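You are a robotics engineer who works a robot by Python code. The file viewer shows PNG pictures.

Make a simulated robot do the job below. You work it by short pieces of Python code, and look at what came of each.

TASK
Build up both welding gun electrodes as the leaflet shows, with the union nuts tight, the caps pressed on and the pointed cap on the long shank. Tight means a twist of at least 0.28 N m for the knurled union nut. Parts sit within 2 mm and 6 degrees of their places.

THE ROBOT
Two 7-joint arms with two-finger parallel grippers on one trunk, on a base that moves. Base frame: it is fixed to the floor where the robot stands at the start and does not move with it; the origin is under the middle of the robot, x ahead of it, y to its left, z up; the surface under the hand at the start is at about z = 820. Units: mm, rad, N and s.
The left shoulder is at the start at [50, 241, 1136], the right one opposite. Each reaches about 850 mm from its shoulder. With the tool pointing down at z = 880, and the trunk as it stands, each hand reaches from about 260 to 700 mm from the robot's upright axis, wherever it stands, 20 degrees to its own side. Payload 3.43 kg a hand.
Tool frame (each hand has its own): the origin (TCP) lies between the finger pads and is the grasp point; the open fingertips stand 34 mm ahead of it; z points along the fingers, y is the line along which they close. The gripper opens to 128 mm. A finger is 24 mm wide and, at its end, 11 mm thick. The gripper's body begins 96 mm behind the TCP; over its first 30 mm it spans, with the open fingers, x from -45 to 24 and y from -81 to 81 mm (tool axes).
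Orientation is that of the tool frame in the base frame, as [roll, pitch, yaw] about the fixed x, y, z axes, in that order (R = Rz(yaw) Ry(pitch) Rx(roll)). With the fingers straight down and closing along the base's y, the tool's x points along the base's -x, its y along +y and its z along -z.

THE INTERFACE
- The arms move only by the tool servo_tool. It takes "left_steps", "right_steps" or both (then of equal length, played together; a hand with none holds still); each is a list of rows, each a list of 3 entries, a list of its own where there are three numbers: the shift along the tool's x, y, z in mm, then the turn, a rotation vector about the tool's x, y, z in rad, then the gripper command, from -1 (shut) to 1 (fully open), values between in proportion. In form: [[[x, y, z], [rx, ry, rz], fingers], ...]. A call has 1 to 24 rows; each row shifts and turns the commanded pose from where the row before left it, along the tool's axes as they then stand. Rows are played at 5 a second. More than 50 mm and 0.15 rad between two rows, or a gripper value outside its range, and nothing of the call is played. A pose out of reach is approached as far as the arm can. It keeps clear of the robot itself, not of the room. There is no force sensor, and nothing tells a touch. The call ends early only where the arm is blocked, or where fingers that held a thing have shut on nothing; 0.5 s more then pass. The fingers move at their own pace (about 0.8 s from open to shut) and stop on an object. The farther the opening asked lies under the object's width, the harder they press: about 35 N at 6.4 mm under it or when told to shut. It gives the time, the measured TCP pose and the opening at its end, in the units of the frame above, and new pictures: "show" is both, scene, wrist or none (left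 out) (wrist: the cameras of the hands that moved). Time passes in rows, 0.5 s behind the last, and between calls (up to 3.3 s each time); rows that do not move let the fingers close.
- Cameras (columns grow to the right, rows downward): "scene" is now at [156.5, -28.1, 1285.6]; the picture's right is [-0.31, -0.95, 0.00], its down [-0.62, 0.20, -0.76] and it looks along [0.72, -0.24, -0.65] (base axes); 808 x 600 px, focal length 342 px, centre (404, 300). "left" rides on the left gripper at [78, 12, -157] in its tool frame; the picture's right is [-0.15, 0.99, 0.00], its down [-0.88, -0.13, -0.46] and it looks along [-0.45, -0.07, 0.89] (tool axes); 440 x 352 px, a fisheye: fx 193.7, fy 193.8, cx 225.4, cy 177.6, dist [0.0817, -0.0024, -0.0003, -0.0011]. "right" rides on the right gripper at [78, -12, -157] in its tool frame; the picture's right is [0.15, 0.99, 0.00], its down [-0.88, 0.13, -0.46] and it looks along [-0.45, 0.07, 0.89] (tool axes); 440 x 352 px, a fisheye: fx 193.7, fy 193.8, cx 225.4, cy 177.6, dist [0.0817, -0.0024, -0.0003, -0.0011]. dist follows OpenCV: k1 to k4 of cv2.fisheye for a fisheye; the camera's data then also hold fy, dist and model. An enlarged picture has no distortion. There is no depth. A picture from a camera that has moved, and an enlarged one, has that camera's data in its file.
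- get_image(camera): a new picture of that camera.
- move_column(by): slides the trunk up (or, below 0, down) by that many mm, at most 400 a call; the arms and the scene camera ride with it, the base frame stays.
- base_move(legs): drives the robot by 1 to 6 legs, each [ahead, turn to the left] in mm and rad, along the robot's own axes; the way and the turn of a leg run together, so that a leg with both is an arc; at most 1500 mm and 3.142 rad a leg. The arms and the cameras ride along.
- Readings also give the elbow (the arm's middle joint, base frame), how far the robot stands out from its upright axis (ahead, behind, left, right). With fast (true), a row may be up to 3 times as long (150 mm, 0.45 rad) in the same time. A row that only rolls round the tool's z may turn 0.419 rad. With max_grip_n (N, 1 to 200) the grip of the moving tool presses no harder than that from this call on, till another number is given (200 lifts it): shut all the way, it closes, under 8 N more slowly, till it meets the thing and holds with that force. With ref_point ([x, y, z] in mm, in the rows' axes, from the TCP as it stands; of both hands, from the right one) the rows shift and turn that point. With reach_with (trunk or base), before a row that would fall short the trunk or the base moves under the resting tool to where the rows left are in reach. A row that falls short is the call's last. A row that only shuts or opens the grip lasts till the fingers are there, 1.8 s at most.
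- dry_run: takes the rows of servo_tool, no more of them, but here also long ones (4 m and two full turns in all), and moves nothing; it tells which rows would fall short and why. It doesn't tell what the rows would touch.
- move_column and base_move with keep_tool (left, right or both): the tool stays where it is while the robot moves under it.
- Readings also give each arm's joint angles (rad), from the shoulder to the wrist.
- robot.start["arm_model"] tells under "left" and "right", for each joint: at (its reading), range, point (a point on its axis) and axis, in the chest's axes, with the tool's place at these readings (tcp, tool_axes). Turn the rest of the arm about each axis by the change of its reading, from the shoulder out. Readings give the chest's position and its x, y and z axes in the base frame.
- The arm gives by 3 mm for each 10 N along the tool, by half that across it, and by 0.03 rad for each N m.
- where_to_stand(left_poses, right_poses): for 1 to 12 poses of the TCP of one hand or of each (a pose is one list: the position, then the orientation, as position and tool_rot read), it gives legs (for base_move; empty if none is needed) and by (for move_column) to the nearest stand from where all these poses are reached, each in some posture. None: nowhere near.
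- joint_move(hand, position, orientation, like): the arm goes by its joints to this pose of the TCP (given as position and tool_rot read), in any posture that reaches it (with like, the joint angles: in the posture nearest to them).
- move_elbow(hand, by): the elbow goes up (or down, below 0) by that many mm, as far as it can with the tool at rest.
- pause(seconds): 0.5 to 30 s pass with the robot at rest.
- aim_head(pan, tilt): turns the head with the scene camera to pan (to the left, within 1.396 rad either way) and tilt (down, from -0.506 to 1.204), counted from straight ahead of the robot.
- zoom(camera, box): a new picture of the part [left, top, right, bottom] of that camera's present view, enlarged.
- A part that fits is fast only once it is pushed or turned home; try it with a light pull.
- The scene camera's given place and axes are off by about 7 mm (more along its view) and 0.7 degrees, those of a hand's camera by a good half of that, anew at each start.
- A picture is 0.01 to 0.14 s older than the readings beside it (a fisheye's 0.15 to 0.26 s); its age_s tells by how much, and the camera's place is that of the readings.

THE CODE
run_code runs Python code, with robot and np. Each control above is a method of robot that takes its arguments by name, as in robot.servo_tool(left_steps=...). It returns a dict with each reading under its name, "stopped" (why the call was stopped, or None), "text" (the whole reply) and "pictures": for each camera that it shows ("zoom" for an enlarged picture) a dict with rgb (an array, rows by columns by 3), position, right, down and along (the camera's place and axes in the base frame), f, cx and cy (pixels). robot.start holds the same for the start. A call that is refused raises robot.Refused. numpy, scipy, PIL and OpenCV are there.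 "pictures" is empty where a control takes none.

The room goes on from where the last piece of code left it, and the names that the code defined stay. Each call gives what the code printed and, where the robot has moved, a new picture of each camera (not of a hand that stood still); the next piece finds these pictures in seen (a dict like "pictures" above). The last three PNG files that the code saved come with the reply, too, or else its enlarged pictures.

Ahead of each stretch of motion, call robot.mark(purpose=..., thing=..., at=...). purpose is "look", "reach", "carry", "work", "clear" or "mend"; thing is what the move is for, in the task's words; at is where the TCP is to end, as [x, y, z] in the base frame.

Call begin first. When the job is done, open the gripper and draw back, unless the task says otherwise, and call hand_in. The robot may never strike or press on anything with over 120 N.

Request:
begin()

```text
The code runs in /workdir/runs/start0.
time_s: 0.0
left_position: [420.4, 133.8, 1120.2]
left_tool_rot: [-3.139, 0.0, -3.14]
left_finger_gap: 127.8
left_joint angles: [1.869, 0.532, -1.248, 1.651, -1.248, 2.007, -1.908]
left_elbow: [313.5, 380.7, 1225.0]
right_position: [330.9, -172.2, 1095.7]
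right_tool_rot: [-3.141, -0.001, 3.141]
right_finger_gap: 128.0
right_joint angles: [1.78, 0.738, -1.107, 2.059, -1.112, 2.011, -1.677]
right_elbow: [283.6, -436.6, 1199.0]
trunk travel left (down, up): [-308.0, 93.0]
robot x, y, heading: [4.8, 4.0, 0.0]
stands out: [465.0, 280.0, 451.0, 505.0]
chest position: [-0.3, -0.1, 1136.4]
chest axes: [[1.0, 0.0, 0.0], [0.0, 1.0, 0.0], [0.0, 0.0, 1.0]]
head pan, tilt: [-0.314, 0.705]
at 0 s; pictures: scene, right, left
```

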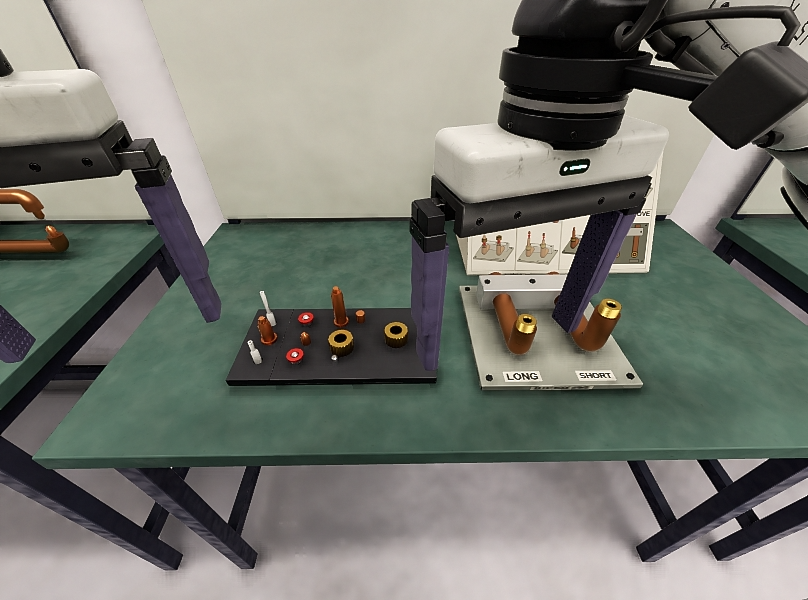

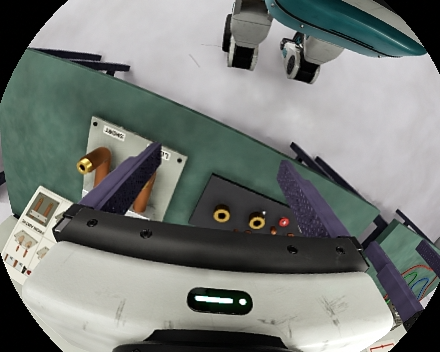

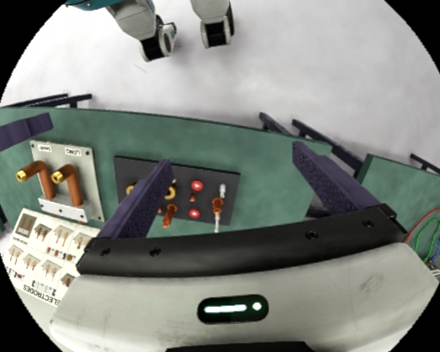

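```python
from PIL import Image
import cv2
print(robot.start.keys())
print(robot.start["arm_model"])
def save(p,name):
    Image.fromarray(p['rgb']).save(name)
z1=robot.zoom(camera="scene",box=[215,270,445,400]); 
print(z1['text']); print({k:v for k,v in z1['pictures']['zoom'].items() if k!='rgb'}, z1['pictures']['zoom']['rgb'].shape)
save(z1['pictures']['zoom'],'a.png')
z2=robot.zoom(camera="scene",box=[450,170,670,400]); save(z2['pictures']['zoom'],'b.png')
z3=robot.zoom(camera="left",box=[0,195,120,325]); save(z3['pictures']['zoom'],'c.png')
```

```text
dict_keys(['stopped', 'text', 'time_s', 'left_position', 'left_tool_rot', 'left_finger_gap', 'left_joint angles', 'left_elbow', 'right_position', 'right_tool_rot', 'right_finger_gap', 'right_joint angles', 'right_elbow', 'trunk travel left (down, up)', 'robot x, y, heading', 'stands out', 'chest position', 'chest axes', 'head pan, tilt', 'pictures', 'arm_model'])
{'left': {'at': [1.86872, 0.53285, -1.24774, 1.65143, -1.24739, 2.0073, -1.90695], 'range': [[-1.15192, 2.96706], [-0.40143, 2.56563], [-2.56563, 2.56563], [0.03491, 2.51327], [-2.86234, 2.86234], [-2.00713, 2.00713], [-3.00197, 3.00197]], 'point': [[50.0, 176.8, 0.0], [50.0, 241.2, 0.0], [126.6, 288.4, 23.5], [312.6, 382.3, 87.3], [358.4, 309.0, 133.7], [419.5, 134.6, 220.0], [419.5, 134.6, 165.0]], 'axis': [[0.0, -1.0, 0.0], [-0.2936, 0.0, 0.9559], [-0.8234, -0.5081, -0.2529], [0.4326, -0.2735, -0.8591], [-0.2998, 0.855, -0.4232], [0.9437, 0.3309, -0.0001], [0.0, 0.0004, 1.0]], 'slides': [False, False, False, False, False, False, False], 'tcp': [419.6, 134.5, -16.0], 'tool_axes': [[-1.0, -0.0011, 0.0], [-0.0011, 1.0, -0.0004], [0.0, -0.0004, -1.0]]}, 'right': {'at': [1.78041, 0.7374, -1.10584, 2.06036, -1.11195, 2.00992, -1.67726], 'range': [[-1.15192, 2.96706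], [-0.40143, 2.56563], [-2.56563, 2.56563], [0.03491, 2.51327], [-2.86234, 2.86234], [-2.00713, 2.00713], [-3.00197, 3.00197]], 'point': [[50.0, -176.7, 0.0], [50.0, -241.1, 0.0], [117.3, -303.7, 14.3], [284.3, -436.4, 59.0], [311.0, -355.6, 107.8], [330.6, -172.0, 194.5], [330.6, -172.0, 139.5]], 'axis': [[0.0, -1.0, 0.0], [0.2081, 0.0, -0.9781], [0.724, -0.6724, 0.154], [-0.4809, -0.3319, 0.8115], [0.0961, 0.9001, 0.425], [-0.9944, 0.1061, 0.0], [0.0, -0.0001, -1.0]], 'slides': [False, False, False, False, False, False, False], 'tcp': [330.6, -172.0, -41.5], 'tool_axes': [[-1.0, -0.0002, 0.0], [-0.0002, 1.0, -0.0001], [0.0, -0.0001, -1.0]]}}
3.51 times; it has an f, cx and cy of its own
{'position': array([ 156.5,  -28.1, 1285.6]), 'right': array([-0.3092, -0.951 ,  0.    ]), 'down': array([-0.6166,  0.2004, -0.7613]), 'along': array([ 0.724 , -0.2354, -0.6484]), 'f': 1203.1, 'cx': 664.0, 'cy': 177.0, 'age_s': 0.032} (600, 808, 3)
at 0 s; pictures: a.png, b.png, c.png
```

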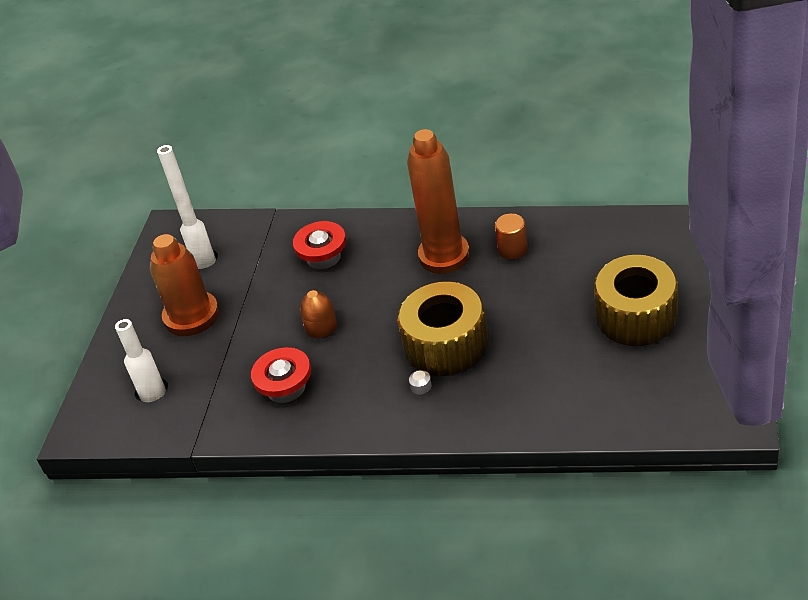

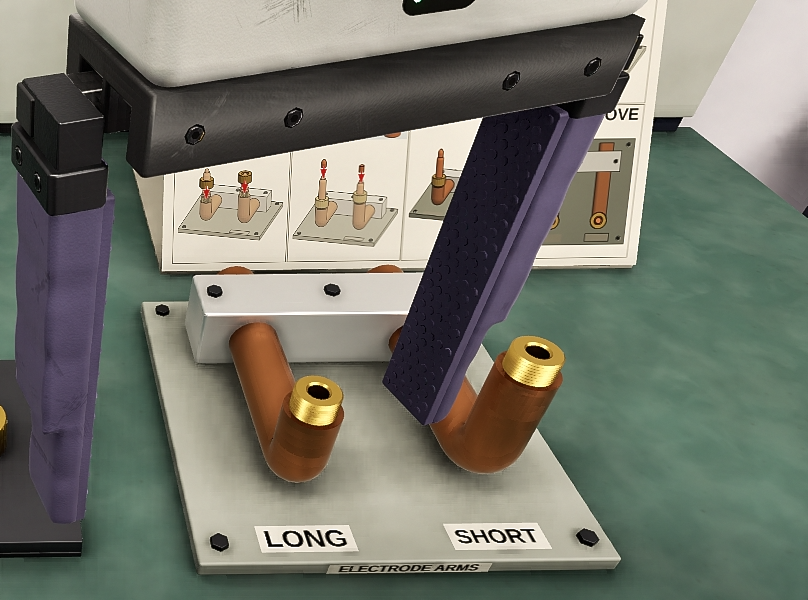

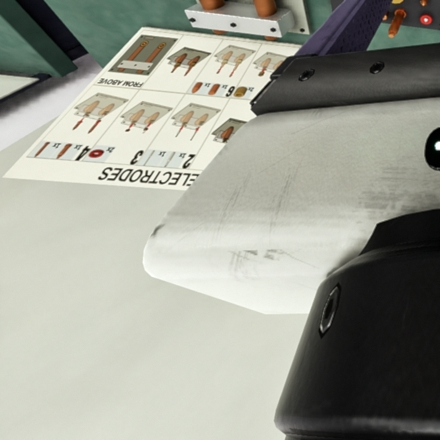

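```python
def zz(cam,box,name=None,rot=0,scale=1):
    z=robot.zoom(camera=cam,box=box); p=z['pictures']['zoom']
    if name:
        im=Image.fromarray(p['rgb'])
        if rot: im=im.rotate(rot,expand=True,resample=Image.BICUBIC)
        if scale!=1: im=im.resize((int(im.width*scale),int(im.height*scale)),Image.LANCZOS)
        im.save(name)
    return p
p=zz('left',[0,235,60,295],'a.png',180,2)
p=zz('left',[30,245,90,305],'b.png',180,2)
p=zz('left',[20,205,90,265],'c.png',180,2)
```

```text
at 0 s; pictures: a.png, b.png, c.png
```

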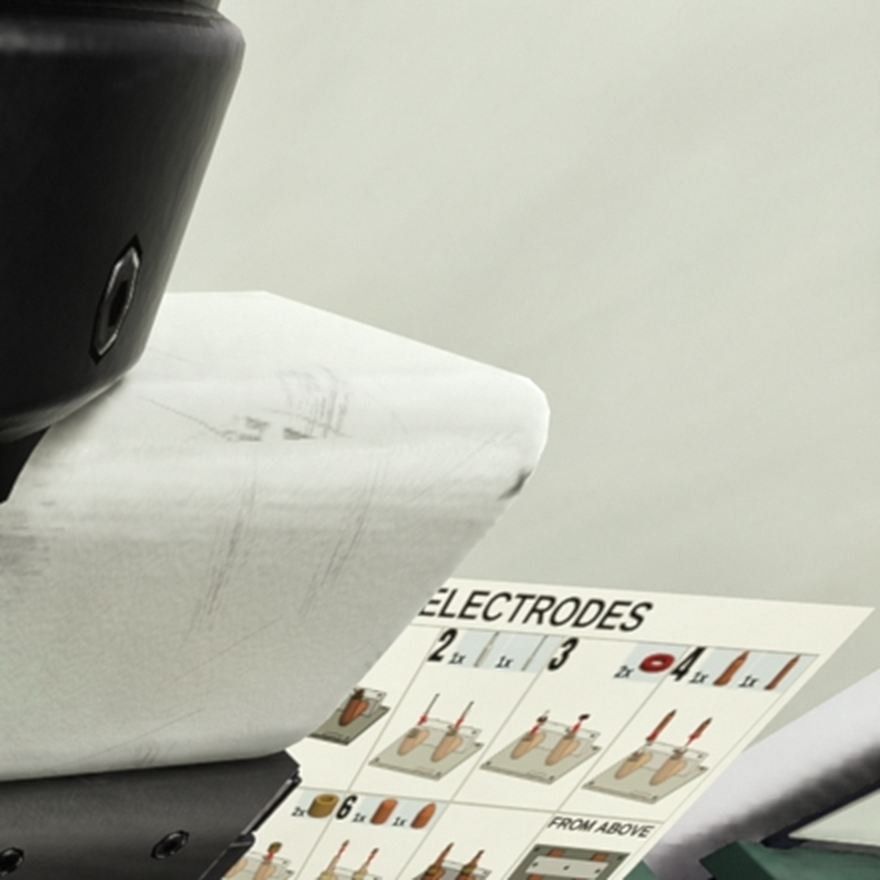

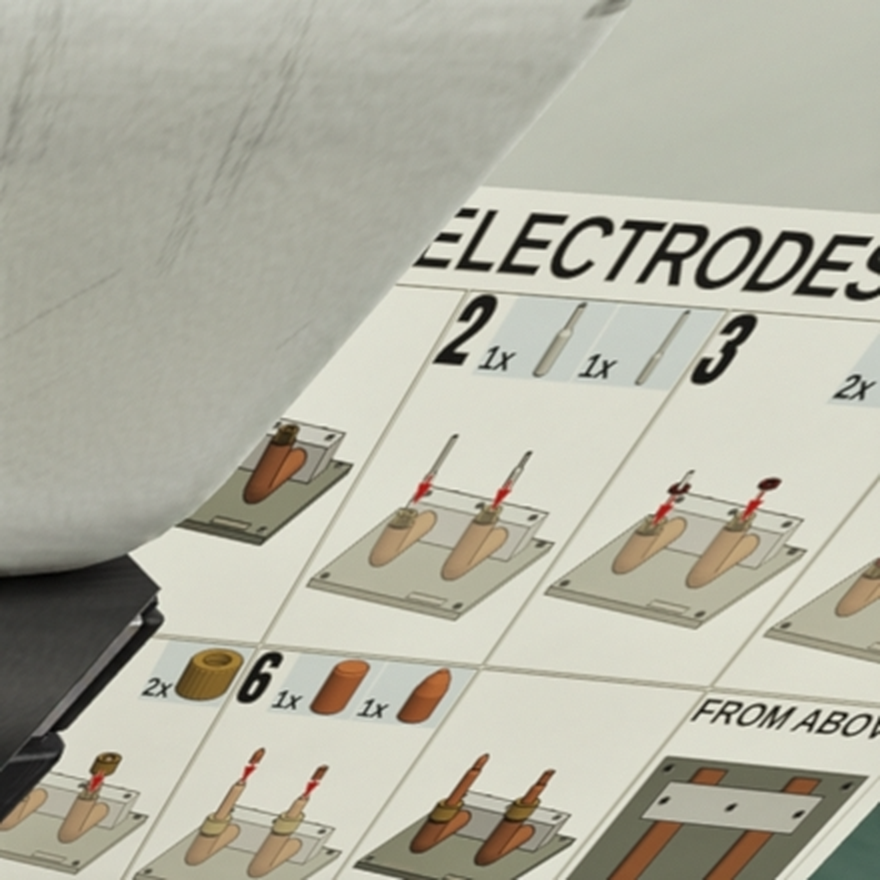

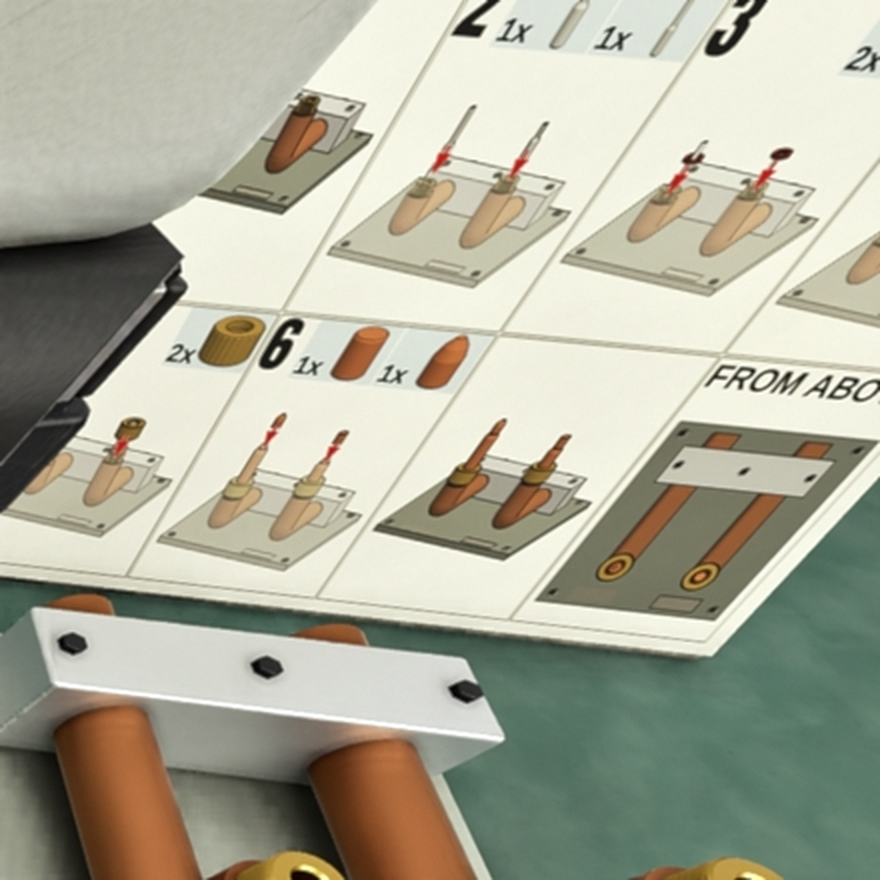

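```python
S={}
S['a']=zz('scene',[225,280,360,380],'a.png',0,1.5)
S['b']=zz('scene',[290,275,425,375],'b.png',0,1.5)
S['c']=zz('scene',[495,275,630,375],'c.png',0,1.5)
for k in S: print({a:b for a,b in S[k].items() if a!='rgb'})
```

```text
{'position': array([ 156.5,  -28.1, 1285.6]), 'right': array([-0.3092, -0.951 ,  0.    ]), 'down': array([-0.6166,  0.2004, -0.7613]), 'along': array([ 0.724 , -0.2354, -0.6484]), 'f': 2049.6, 'cx': 1071.3, 'cy': 120.4, 'age_s': 0.032}
{'position': array([ 156.5,  -28.1, 1285.6]), 'right': array([-0.3092, -0.951 ,  0.    ]), 'down': array([-0.6166,  0.2004, -0.7613]), 'along': array([ 0.724 , -0.2354, -0.6484]), 'f': 2049.6, 'cx': 682.3, 'cy': 150.4, 'age_s': 0.032}
{'position': array([ 156.5,  -28.1, 1285.6]), 'right': array([-0.3092, -0.951 ,  0.    ]), 'down': array([-0.6166,  0.2004, -0.7613]), 'along': array([ 0.724 , -0.2354, -0.6484]), 'f': 2049.6, 'cx': -544.7, 'cy': 150.4, 'age_s': 0.032}
at 0 s; pictures: a.png, b.png, c.png
```

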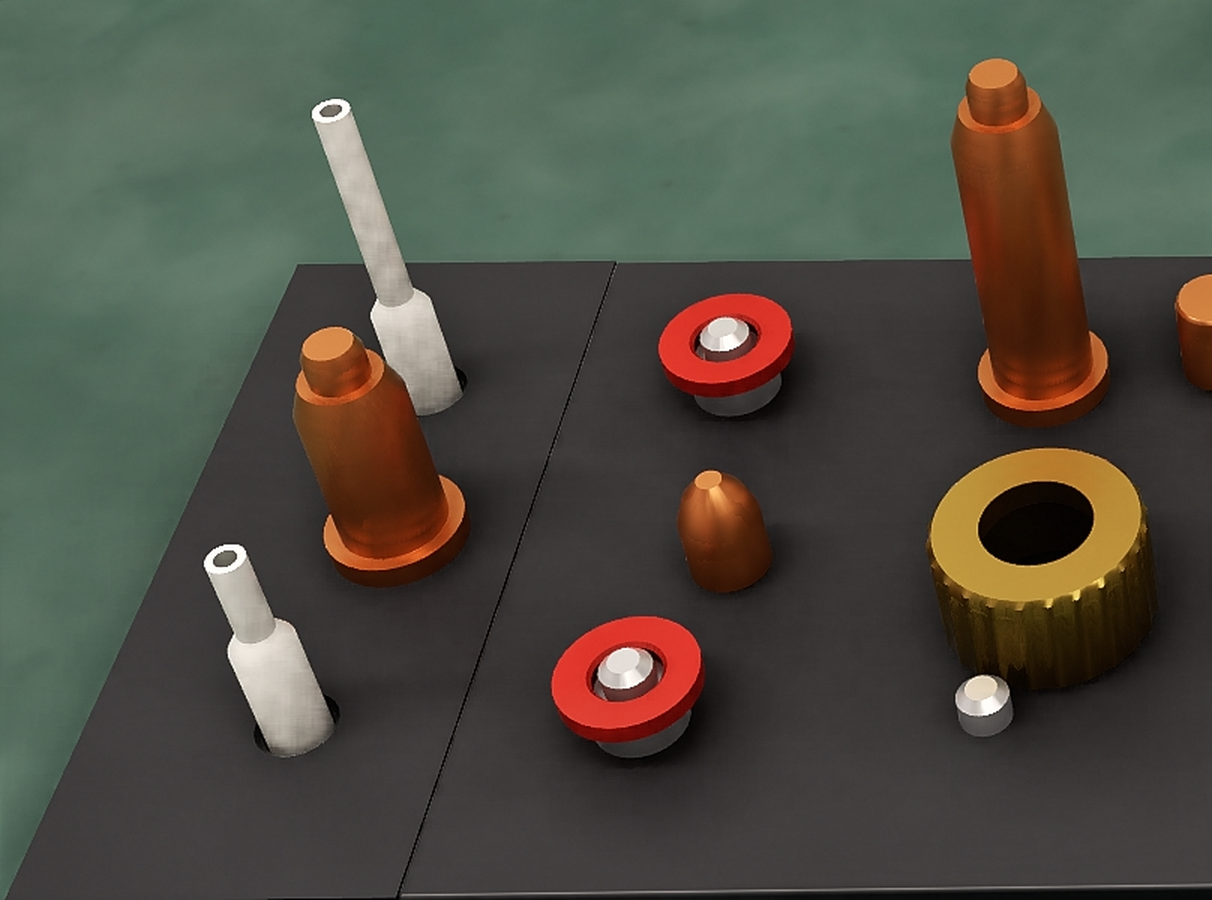

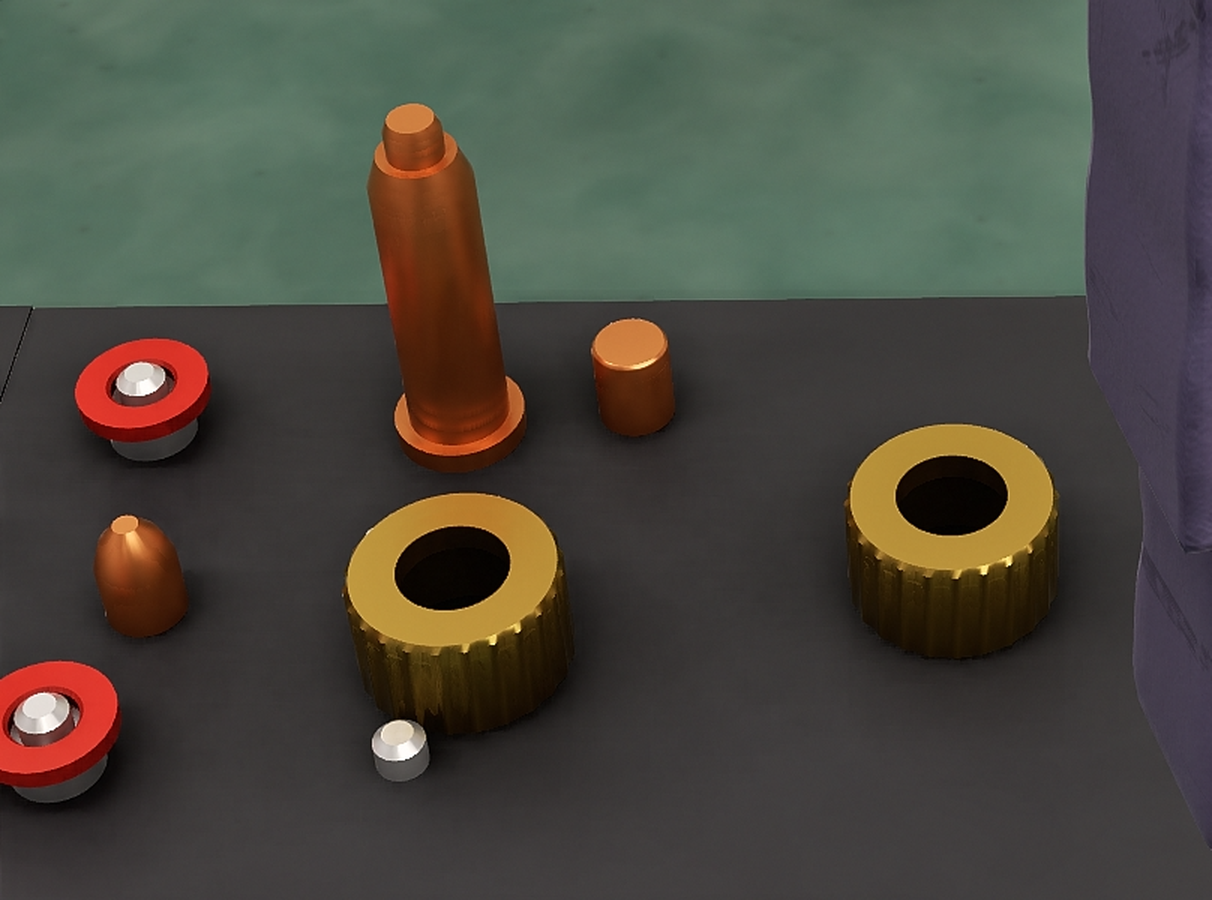

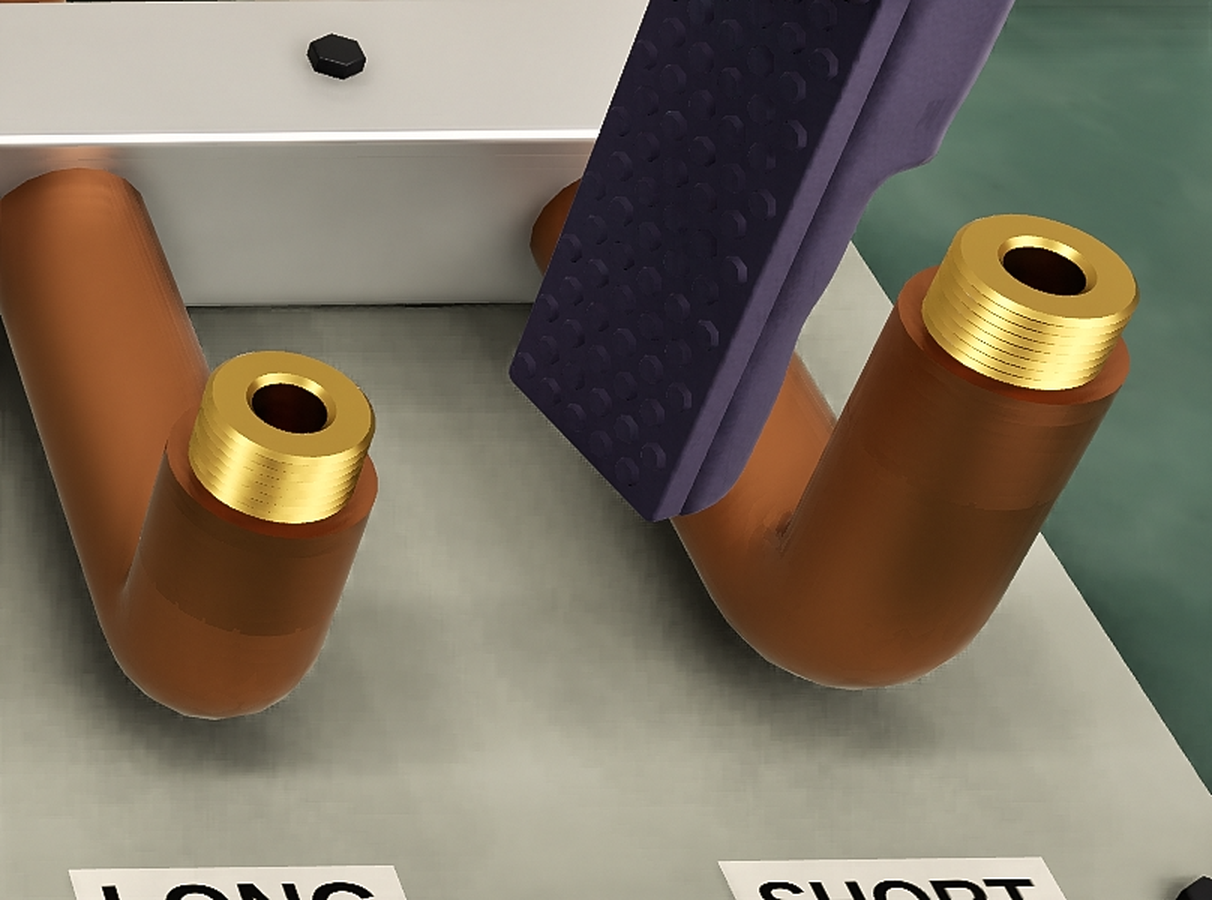

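```python
S['l1']=zz('left',[165,170,240,245],'a.png',0,2)
S['l2']=zz('left',[10,140,90,220],'b.png',0,2)
S['r1']=zz('right',[65,115,145,195],'c.png',0,2)
for k in ['l1','l2','r1']: print({a:b for a,b in S[k].items() if a!='rgb'}, S[k]['rgb'].shape)
for k,v in robot.start['pictures'].items(): print(k,{a:b for a,b in v.items() if a!='rgb'})
```

```text
{'position': array([ 341.2,  147.8, 1277.2]), 'right': array([ 0.1456,  0.9894, -0.001 ]), 'down': array([ 0.8807, -0.1292,  0.4558]), 'along': array([ 0.4508, -0.0673, -0.8901]), 'f': 1076.9, 'cx': 355.9, 'cy': 42.9, 'age_s': 0.223} (440, 440, 3)
{'position': array([ 341.2,  147.8, 1277.2]), 'right': array([ 0.1456,  0.9894, -0.001 ]), 'down': array([ 0.8807, -0.1292,  0.4558]), 'along': array([ 0.4508, -0.0673, -0.8901]), 'f': 493.1, 'cx': 833.9, 'cy': 210.3, 'age_s': 0.223} (440, 440, 3)
{'position': array([ 253.5, -182.2, 1252.2]), 'right': array([-0.1465,  0.9892, -0.0011]), 'down': array([0.8804, 0.1309, 0.4559]), 'along': array([ 0.4511,  0.0658, -0.89  ]), 'f': 724.2, 'cx': 754.9, 'cy': 327.4, 'age_s': 0.194} (440, 440, 3)
scene {'position': array([ 156.5,  -28.1, 1285.6]), 'right': array([-0.3092, -0.951 ,  0.    ]), 'down': array([-0.6166,  0.2004, -0.7613]), 'along': array([ 0.724 , -0.2354, -0.6484]), 'f': 342.5, 'cx': 404.0, 'cy': 300.0, 'age_s': 0.032}
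right {'position': array([ 253.5, -182.2, 1252.2]), 'right': array([-0.1465,  0.9892, -0.0011]), 'down': array([0.8804, 0.1309, 0.4559]), 'along': array([ 0.4511,  0.0658, -0.89  ]), 'f': 193.7, 'cx': 225.4, 'cy': 177.6, 'fy': 193.8, 'dist': array([ 0.0817, -0.0024, -0.0003, -0.0011]), 'model': 'fisheye', 'age_s': 0.194}
left {'position': array([ 341.2,  147.8, 1277.2]), 'right': array([ 0.1456,  0.9894, -0.001 ]), 'down': array([ 0.8807, -0.1292,  0.4558]), 'along': array([ 0.4508, -0.0673, -0.8901]), 'f': 193.7, 'cx': 225.4, 'cy': 177.6, 'fy': 193.8, 'dist': array([ 0.0817, -0.0024, -0.0003, -0.0011]), 'model': 'fisheye', 'age_s': 0.223}
at 0 s; pictures: a.png, b.png, c.png
```

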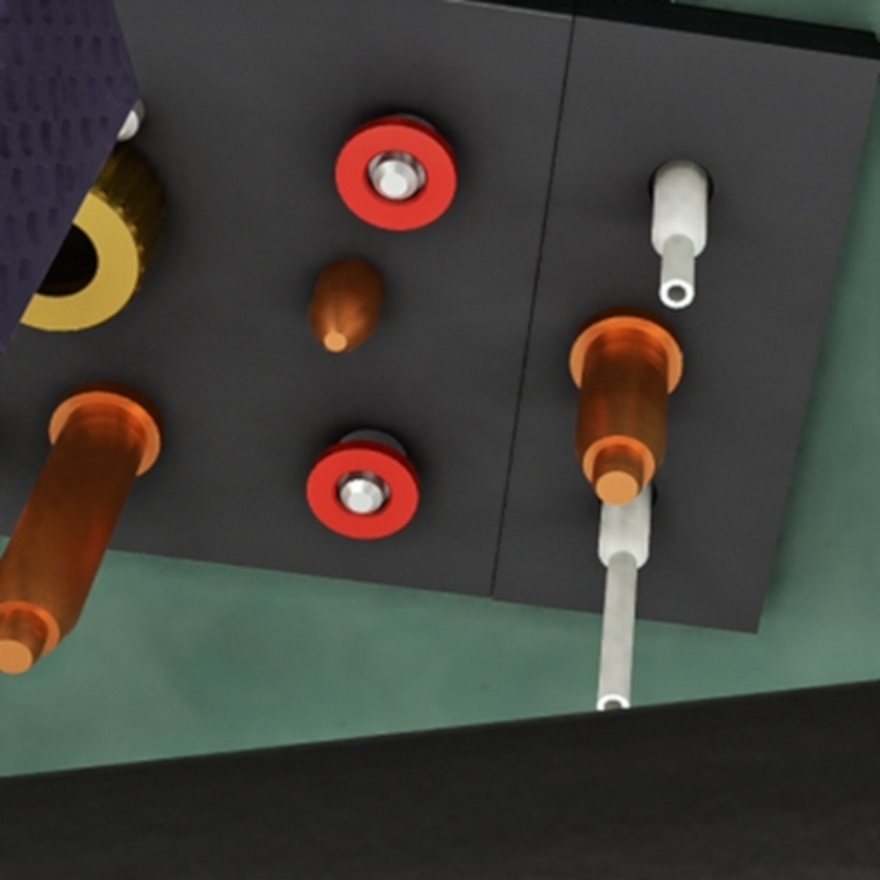

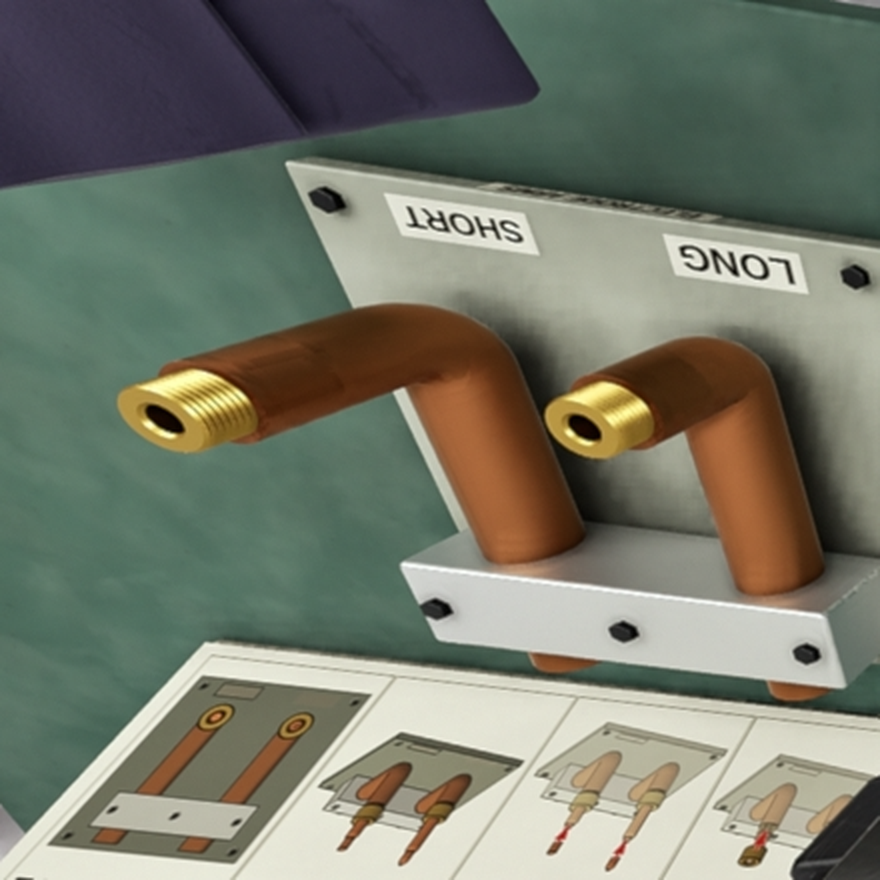

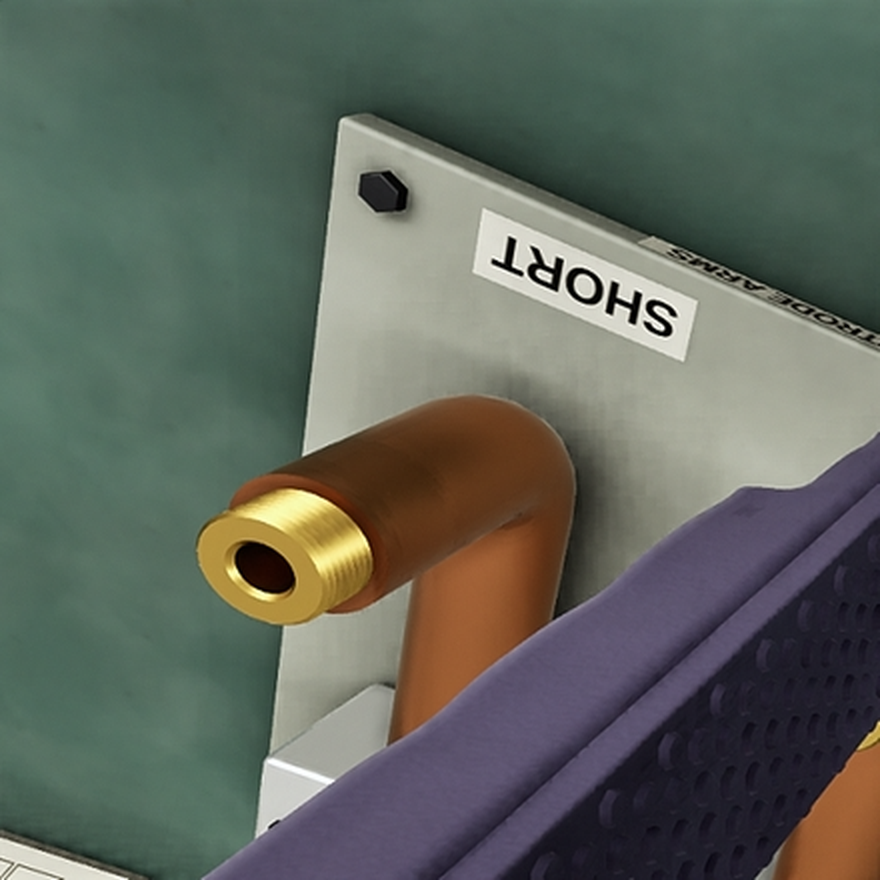

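```python
S['r2']=zz('right',[205,185,295,245],'a.png',0,2)
S['l3']=zz('left',[105,145,185,235],'b.png',0,2)
S['r3']=zz('right',[130,135,220,225],'c.png',0,2)
for k in ['r2','l3','r3']: print({a:b for a,b in S[k].items() if a in('f','cx','cy')}, S[k]['rgb'].shape)
```

```text
{'f': 892.5, 'cx': 97.2, 'cy': 36.9} (440, 440, 3)
{'f': 838.0, 'cx': 605.1, 'cy': 157.4} (440, 440, 3)
{'f': 869.7, 'cx': 463.9, 'cy': 207.7} (440, 440, 3)
at 0 s; pictures: a.png, b.png, c.png
```

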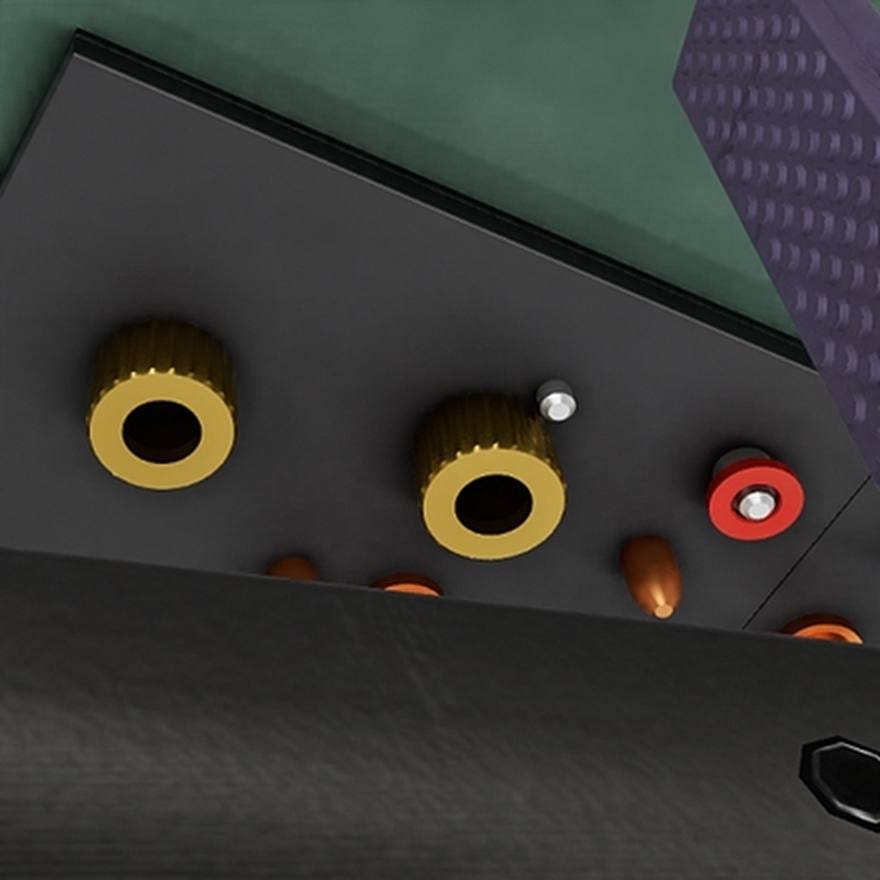

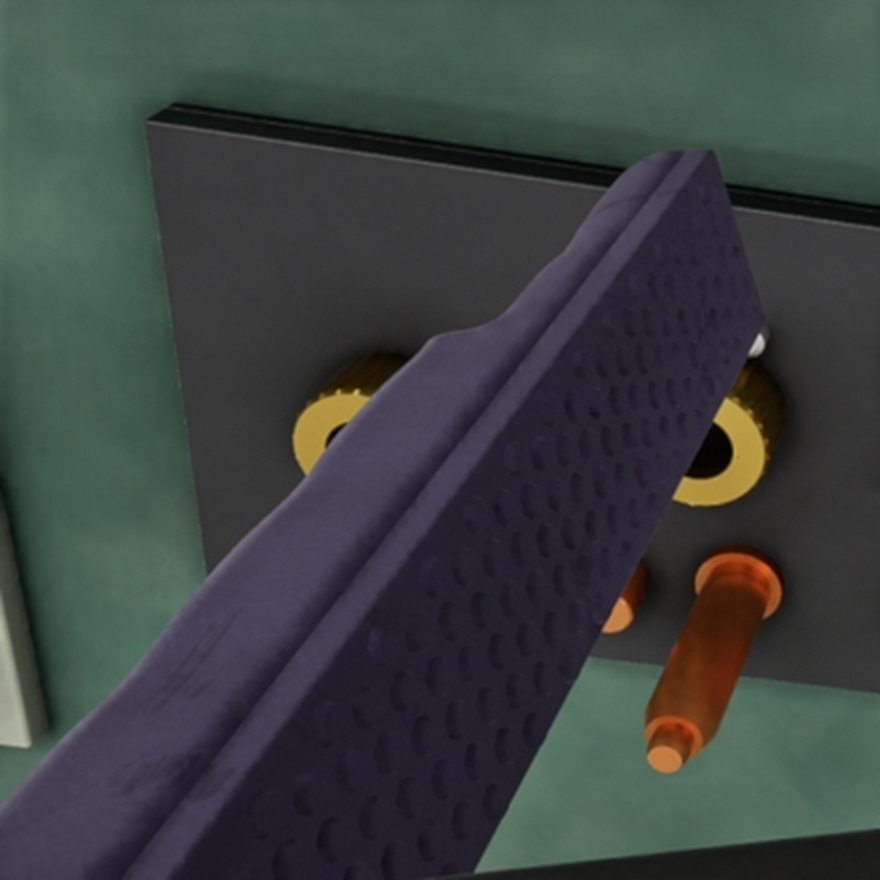

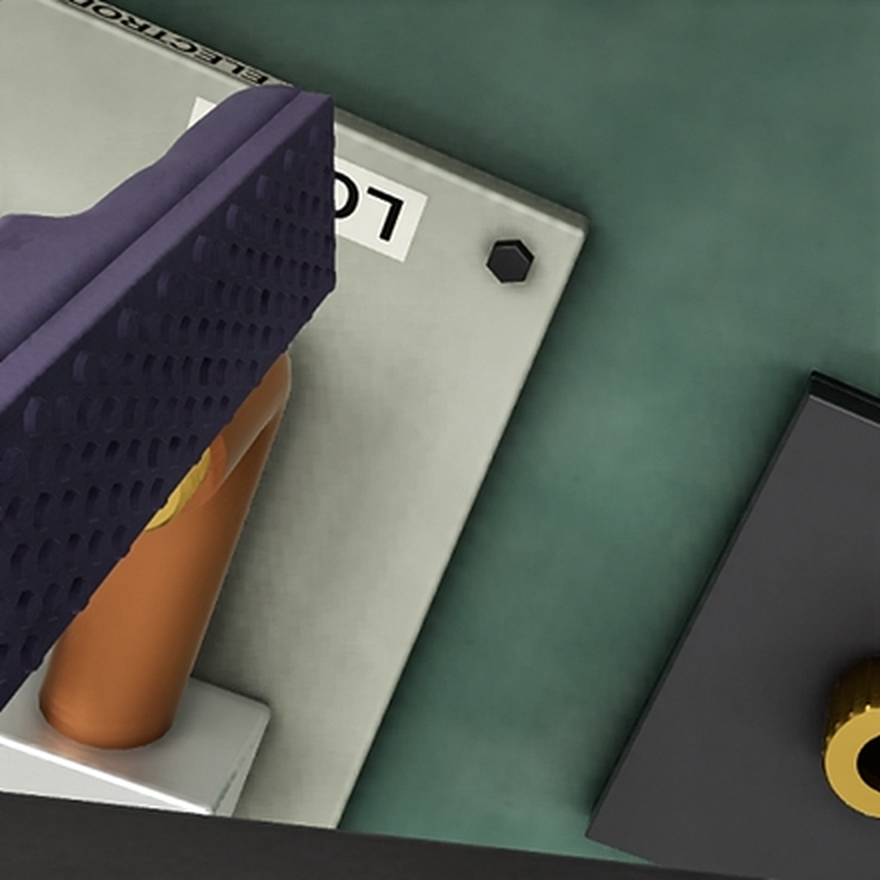

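```python
from scipy.spatial.transform import Rotation as Rot
from scipy.optimize import least_squares
np.set_printoptions(precision=2,suppress=True,linewidth=150)
def ray(p,u,v):
    d=np.array(p['along'])+np.array(p['right'])*(u-p['cx'])/p['f']+np.array(p['down'])*(v-p['cy'])/p['f']
    return np.array(p['position'],float),d/np.linalg.norm(d)
def tri(rs):
    A=np.zeros((3,3));b=np.zeros(3)
    for o,d in rs:
        M=np.eye(3)-np.outer(d,d);A+=M;b+=M@o
    x=np.linalg.solve(A,b)
    return x,[np.linalg.norm(np.cross(x-o,d)) for o,d in rs]
sc={'a':1.5,'b':1.5,'c':1.5}
O0={'tubeL':[('a',331,110),('l1',613,708)],
'tubeS':[('a',225.5,558),('l1',676.5,293)],
'shankS':[('a',328,343.5),('l1',617,486)],
'shankL':[('a',993.5,73),('l3',664,758.5)],
'pegF':[('a',723,329),('l1',360.5,496)],
'pegN':[('a',623,661),('l1',394,181),('r2',759,507)],
'capP':[('a',708.5,480),('l1',335.5,341),('r2',663,610)],
'pegE':[('a',981.5,688),('r2',559.5,409)],
'nut1':[('a',1036,523),('r2',493,504)],
'nut2':[('b',951.5,495),('r2',162,431)],
'LONG':[('c',289,402),('l2',582,426)],
'SHORT':[('c',1047,265),('l2',160,418),('r1',261,567)],
'boltM':[('c',336,48),('l2',621,633)],
}
for k,v in O0.items():
    x,e=tri([ray(S[n],u/sc.get(n,2),w/sc.get(n,2)) for n,u,w in v]);print(k,x,np.array(e))
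```

```text
tubeL [701.3   69.94 887.7 ] [1.19 1.19]
tubeS [608.21  98.31 857.19] [2.67 2.67]
shankS [654.55  77.26 865.01] [2.18 2.18]
shankL [652.81 -59.94 902.13] [1.12 1.12]
pegF [674.99   4.88 829.53] [2.27 2.27]
pegN [580.32  34.18 837.41] [3.76 3.31 2.15]
capP [617.3   13.13 844.55] [3.35 2.67 2.37]
pegE [552.6  -32.84 839.86] [1.23 1.23]
nut1 [576.78 -49.17 855.18] [1.39 1.39]
nut2 [ 565.62 -145.74  854.93] [0.98 0.98]
LONG [ 463.69 -329.2   914.39] [2.3 2.3]
SHORT [ 427.85 -446.12  945.21] [1.66 2.9  1.81]
boltM [ 587.86 -432.6   878.39] [1.79 1.79]
at 0 s; pictures: none, as the robot has not moved
```

```python
st=robot.start
def Rof(rpy): return Rot.from_euler('xyz',rpy).as_matrix()
def Rdown(psi): return Rot.from_euler('z',psi).as_matrix()@np.diag([-1.,1,-1])
down=[np.pi,0,np.pi]
T={'tubeL':[701,70,875],'tubeLup':[701,70,1000],'tubeS':[608,98,870],'LONG':[464,-329,935],'LONGup':[464,-329,1060],'SHORT':[428,-446,960],'SHORTup':[428,-446,1070],'nut2':[566,-146,865]}
r=robot.where_to_stand(right_poses=[v+down for v in T.values()]);print(r['text'])
def test(L,th,psi=0):
    bx,by=(L*np.sin(th)/th,L*(1-np.cos(th))/th) if abs(th)>1e-6 else (L,0)
    Rb=Rot.from_euler('z',-th).as_matrix()
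    p=np.array(st['right_position']);R=Rof(st['right_tool_rot']);rows=[]
    for k in ['tubeLup','tubeL','tubeS','nut2','LONGup','LONG','SHORTup','SHORT']:
        q=Rb@(np.array(T[k])-[bx,by,0]);Rq=Rdown(psi-th)
        rows.append([list(R.T@(q-p)),list(Rot.from_matrix(R.T@Rq).as_rotvec()),0]);p,R=q,Rq
    print(L,th,robot.dry_run(right_steps=rows)['text'])
for L,th in [(160,0),(140,0.1),(130,0.2),(110,0.25),(100,0.3)]: test(L,th)
```

```text
legs: [[0.0, 0.321], [237.2, 0.0], [0.0, -0.321]]
by: 0.0
160 0 right hand would fall short: row 3, 4, 5, 6, 7, 8 (row 3: the arm would meet the other arm; short by 35.0 mm and 0.0 rad; another posture of the arm reaches the last pose; with reach_with the robot looks for a place from which the rows are in reach)
140 0.1 every row is in reach
130 0.2 every row is in reach
110 0.25 every row is in reach
100 0.3 every row is in reach
at 0 s; pictures: scene
```

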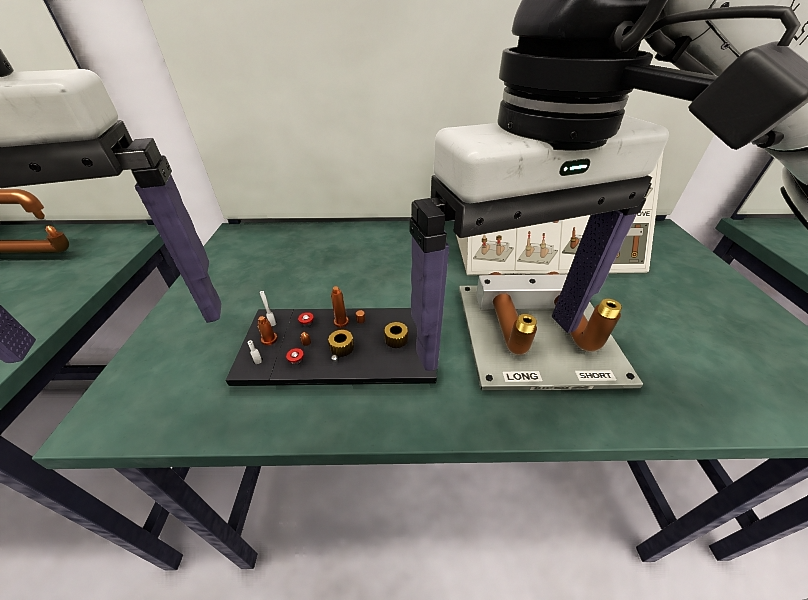

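```python
S['rb']=zz('right',[210,0,430,110],'a.png',0,2)
S['lb']=zz('left',[60,0,250,130],'b.png',0,2)
p=st['pictures']['scene']
def onz(p,u,v,z):
    o,d=ray(p,u,v);return o+d*(z-o[2])/d[2]
for uv in [(33,458),(400,455),(800,449),(222,224),(668,221)]: print(onz(p,*uv,820))
for uv in [(248,568),(645,562)]: print(onz(p,*uv,0))
for k in ['rb','lb']: print({a:b for a,b in S[k].items() if a in('f','cx','cy')}, S[k]['rgb'].shape)
```

```text
[517.24 385.14 820.  ]
[366.84 -90.75 820.  ]
[ 203.2  -621.16  820.  ]
[1151.97  190.86  820.  ]
[  774.83 -1027.3    820.  ]
[551.61 338.29   0.  ]
[ 192.8  -812.84    0.  ]
{'f': 195.9, 'cx': 19.9, 'cy': 419.8} (440, 440, 3)
{'f': 190.7, 'cx': 408.7, 'cy': 408.7} (440, 440, 3)
at 0 s; pictures: a.png, b.png
```

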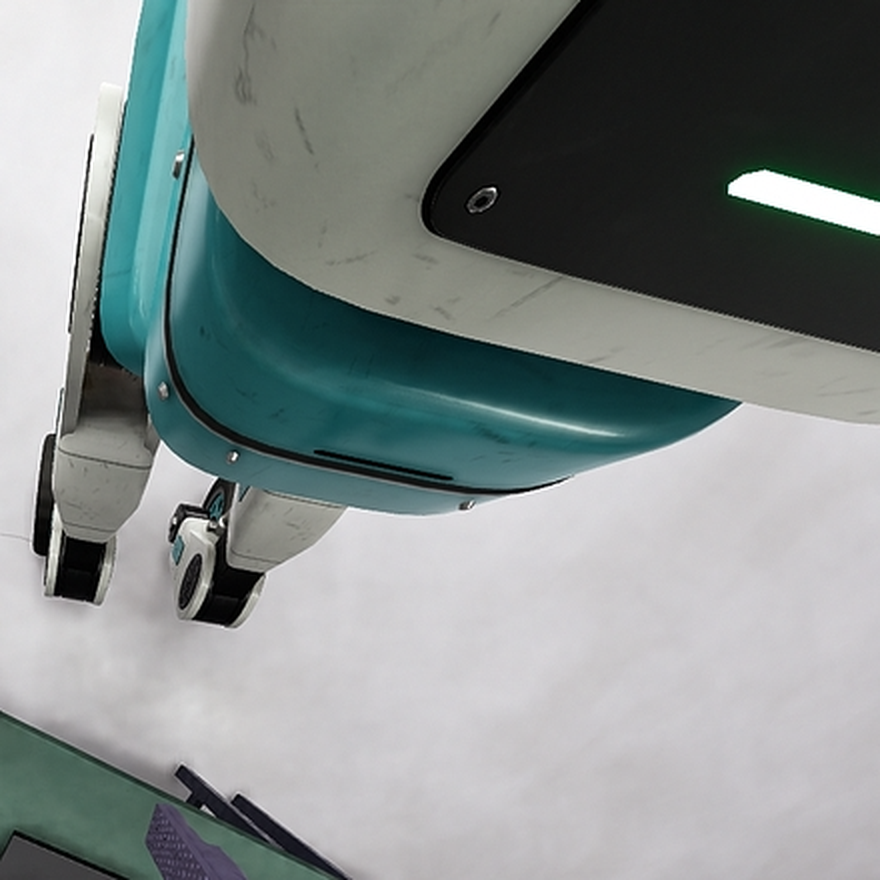

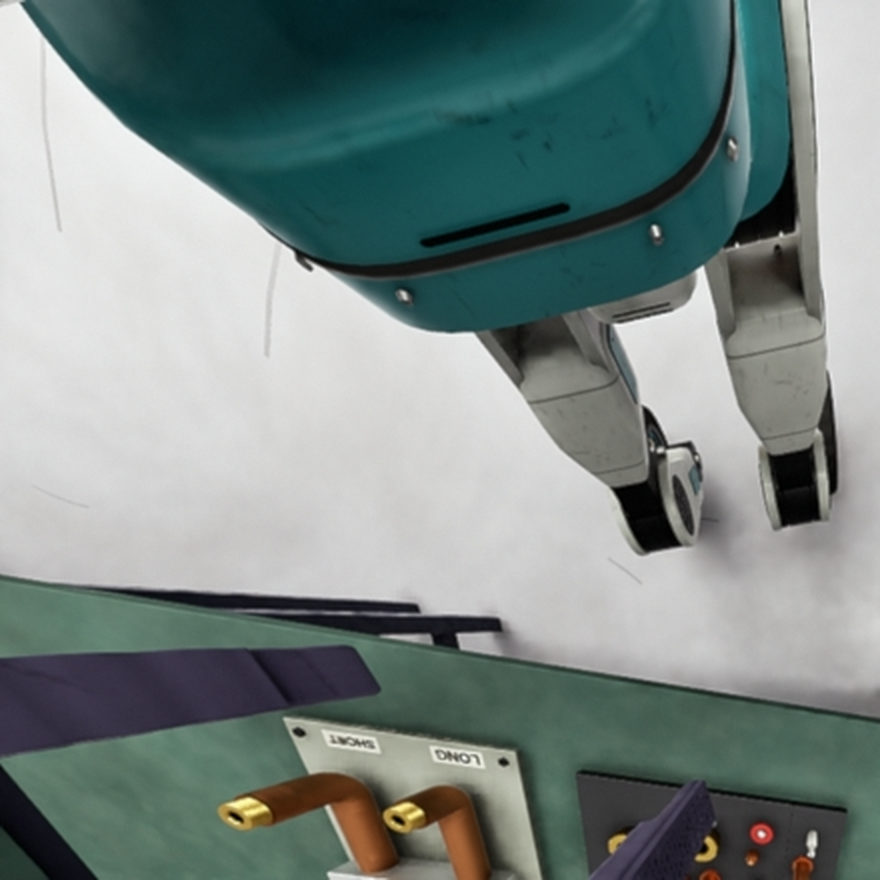

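```python
robot.mark(purpose="reach",thing="long tube",at=[701,70,890])
r=robot.base_move(legs=[[130,0.2]]);print(r['text'])
r=robot.aim_head(pan=-0.72,tilt=0.80);print(r['text'])
last=r
print({a:b for a,b in r['pictures']['scene'].items() if a!='rgb'})
```

```text
time_s: 1.6
left_position: [512.6, 224.7, 1119.6]
left_tool_rot: [-3.141, -0.001, -2.946]
left_finger_gap: 127.8
left_joint angles: [1.868, 0.532, -1.248, 1.653, -1.248, 2.007, -1.906]
left_elbow: [363.4, 448.0, 1225.3]
right_position: [484.6, -93.0, 1093.5]
right_tool_rot: [-3.14, 0.0, -2.947]
right_finger_gap: 128.0
right_joint angles: [1.78, 0.737, -1.107, 2.059, -1.112, 2.011, -1.677]
right_elbow: [489.9, -361.8, 1193.5]
trunk travel left (down, up): [-308.0, 93.0]
robot x, y, heading: [126.0, 11.3, 0.188]
stands out: [465.0, 280.0, 451.0, 505.0]
chest position: [127.0, 12.5, 1136.8]
chest axes: [[0.9813, 0.1924, -0.0003], [-0.1924, 0.9813, -0.0002], [0.0002, 0.0002, 1.0]]
head pan, tilt: [-0.314, 0.705]
time_s: 2.9
left_position: [512.9, 224.7, 1119.9]
left_tool_rot: [-3.141, -0.001, -2.946]
left_finger_gap: 127.8
left_joint angles: [1.868, 0.532, -1.248, 1.653, -1.248, 2.007, -1.906]
left_elbow: [363.4, 448.0, 1225.3]
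right_position: [485.0, -93.1, 1093.6]
right_tool_rot: [-3.14, 0.0, -2.947]
right_finger_gap: 128.0
right_joint angles: [1.78, 0.737, -1.107, 2.059, -1.112, 2.011, -1.677]
right_elbow: [490.5, -359.5, 1196.1]
trunk travel left (down, up): [-308.0, 93.0]
robot x, y, heading: [126.9, 12.5, 0.194]
stands out: [464.0, 280.0, 451.0, 505.0]
chest position: [127.4, 12.4, 1136.8]
chest axes: [[0.9813, 0.1926, 0.0], [-0.1926, 0.9813, 0.0], [0.0, 0.0, 1.0]]
head pan, tilt: [-0.721, 0.798]
{'position': array([ 271.2,  -18. , 1277.4]), 'right': array([-0.5 , -0.86,  0.  ]), 'down': array([-0.62,  0.36, -0.7 ]), 'along': array([ 0.6 , -0.35, -0.72]), 'f': 342.5, 'cx': 404.0, 'cy': 300.0, 'age_s': 0.044}
at 3 s; pictures: scene, right, left
```

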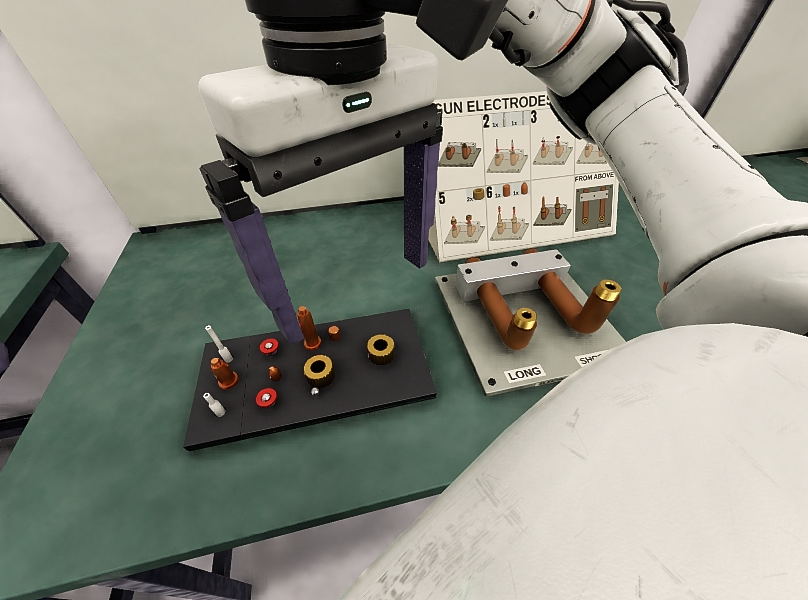

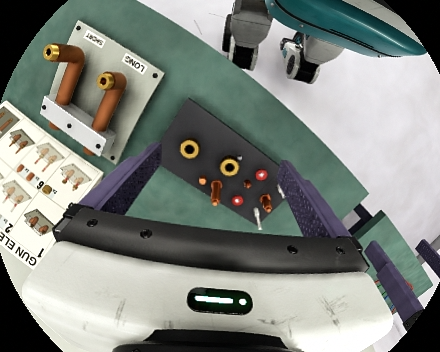

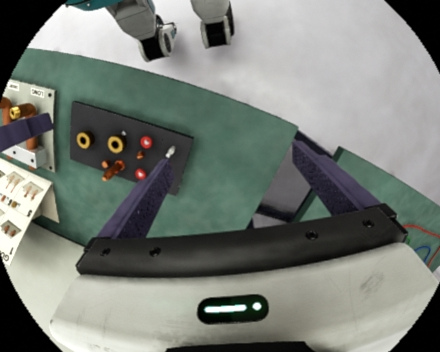

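```python
np.set_printoptions(precision=4,suppress=True,linewidth=150)
for k,v in seen.items(): print(k,{a:b for a,b in v.items() if a in('position','right','down','along')})
p=zz('scene',[425,88,560,188],'a.png',0,1.5)
p=zz('scene',[432,172,567,272],'b.png',0,1.5)
p=zz('scene',[500,100,660,245],'c.png',0,1.5)
```

```text
scene {'position': array([ 271.2,  -18. , 1277.4]), 'right': array([-0.5032, -0.8641,  0.    ]), 'down': array([-0.6189,  0.3605, -0.6978]), 'along': array([ 0.603 , -0.3512, -0.7163])}
right {'position': array([ 411.8, -117.3, 1250.7]), 'right': array([-0.3347,  0.9423,  0.0001]), 'down': array([0.8391, 0.298 , 0.4552]), 'along': array([ 0.4289,  0.1524, -0.8905])}
left {'position': array([ 433.6,  221.8, 1277.2]), 'right': array([-0.0477,  0.9988, -0.    ]), 'down': array([0.8886, 0.0424, 0.4565]), 'along': array([ 0.456 ,  0.0217, -0.8897])}
at 3 s; pictures: a.png, b.png, c.png
```

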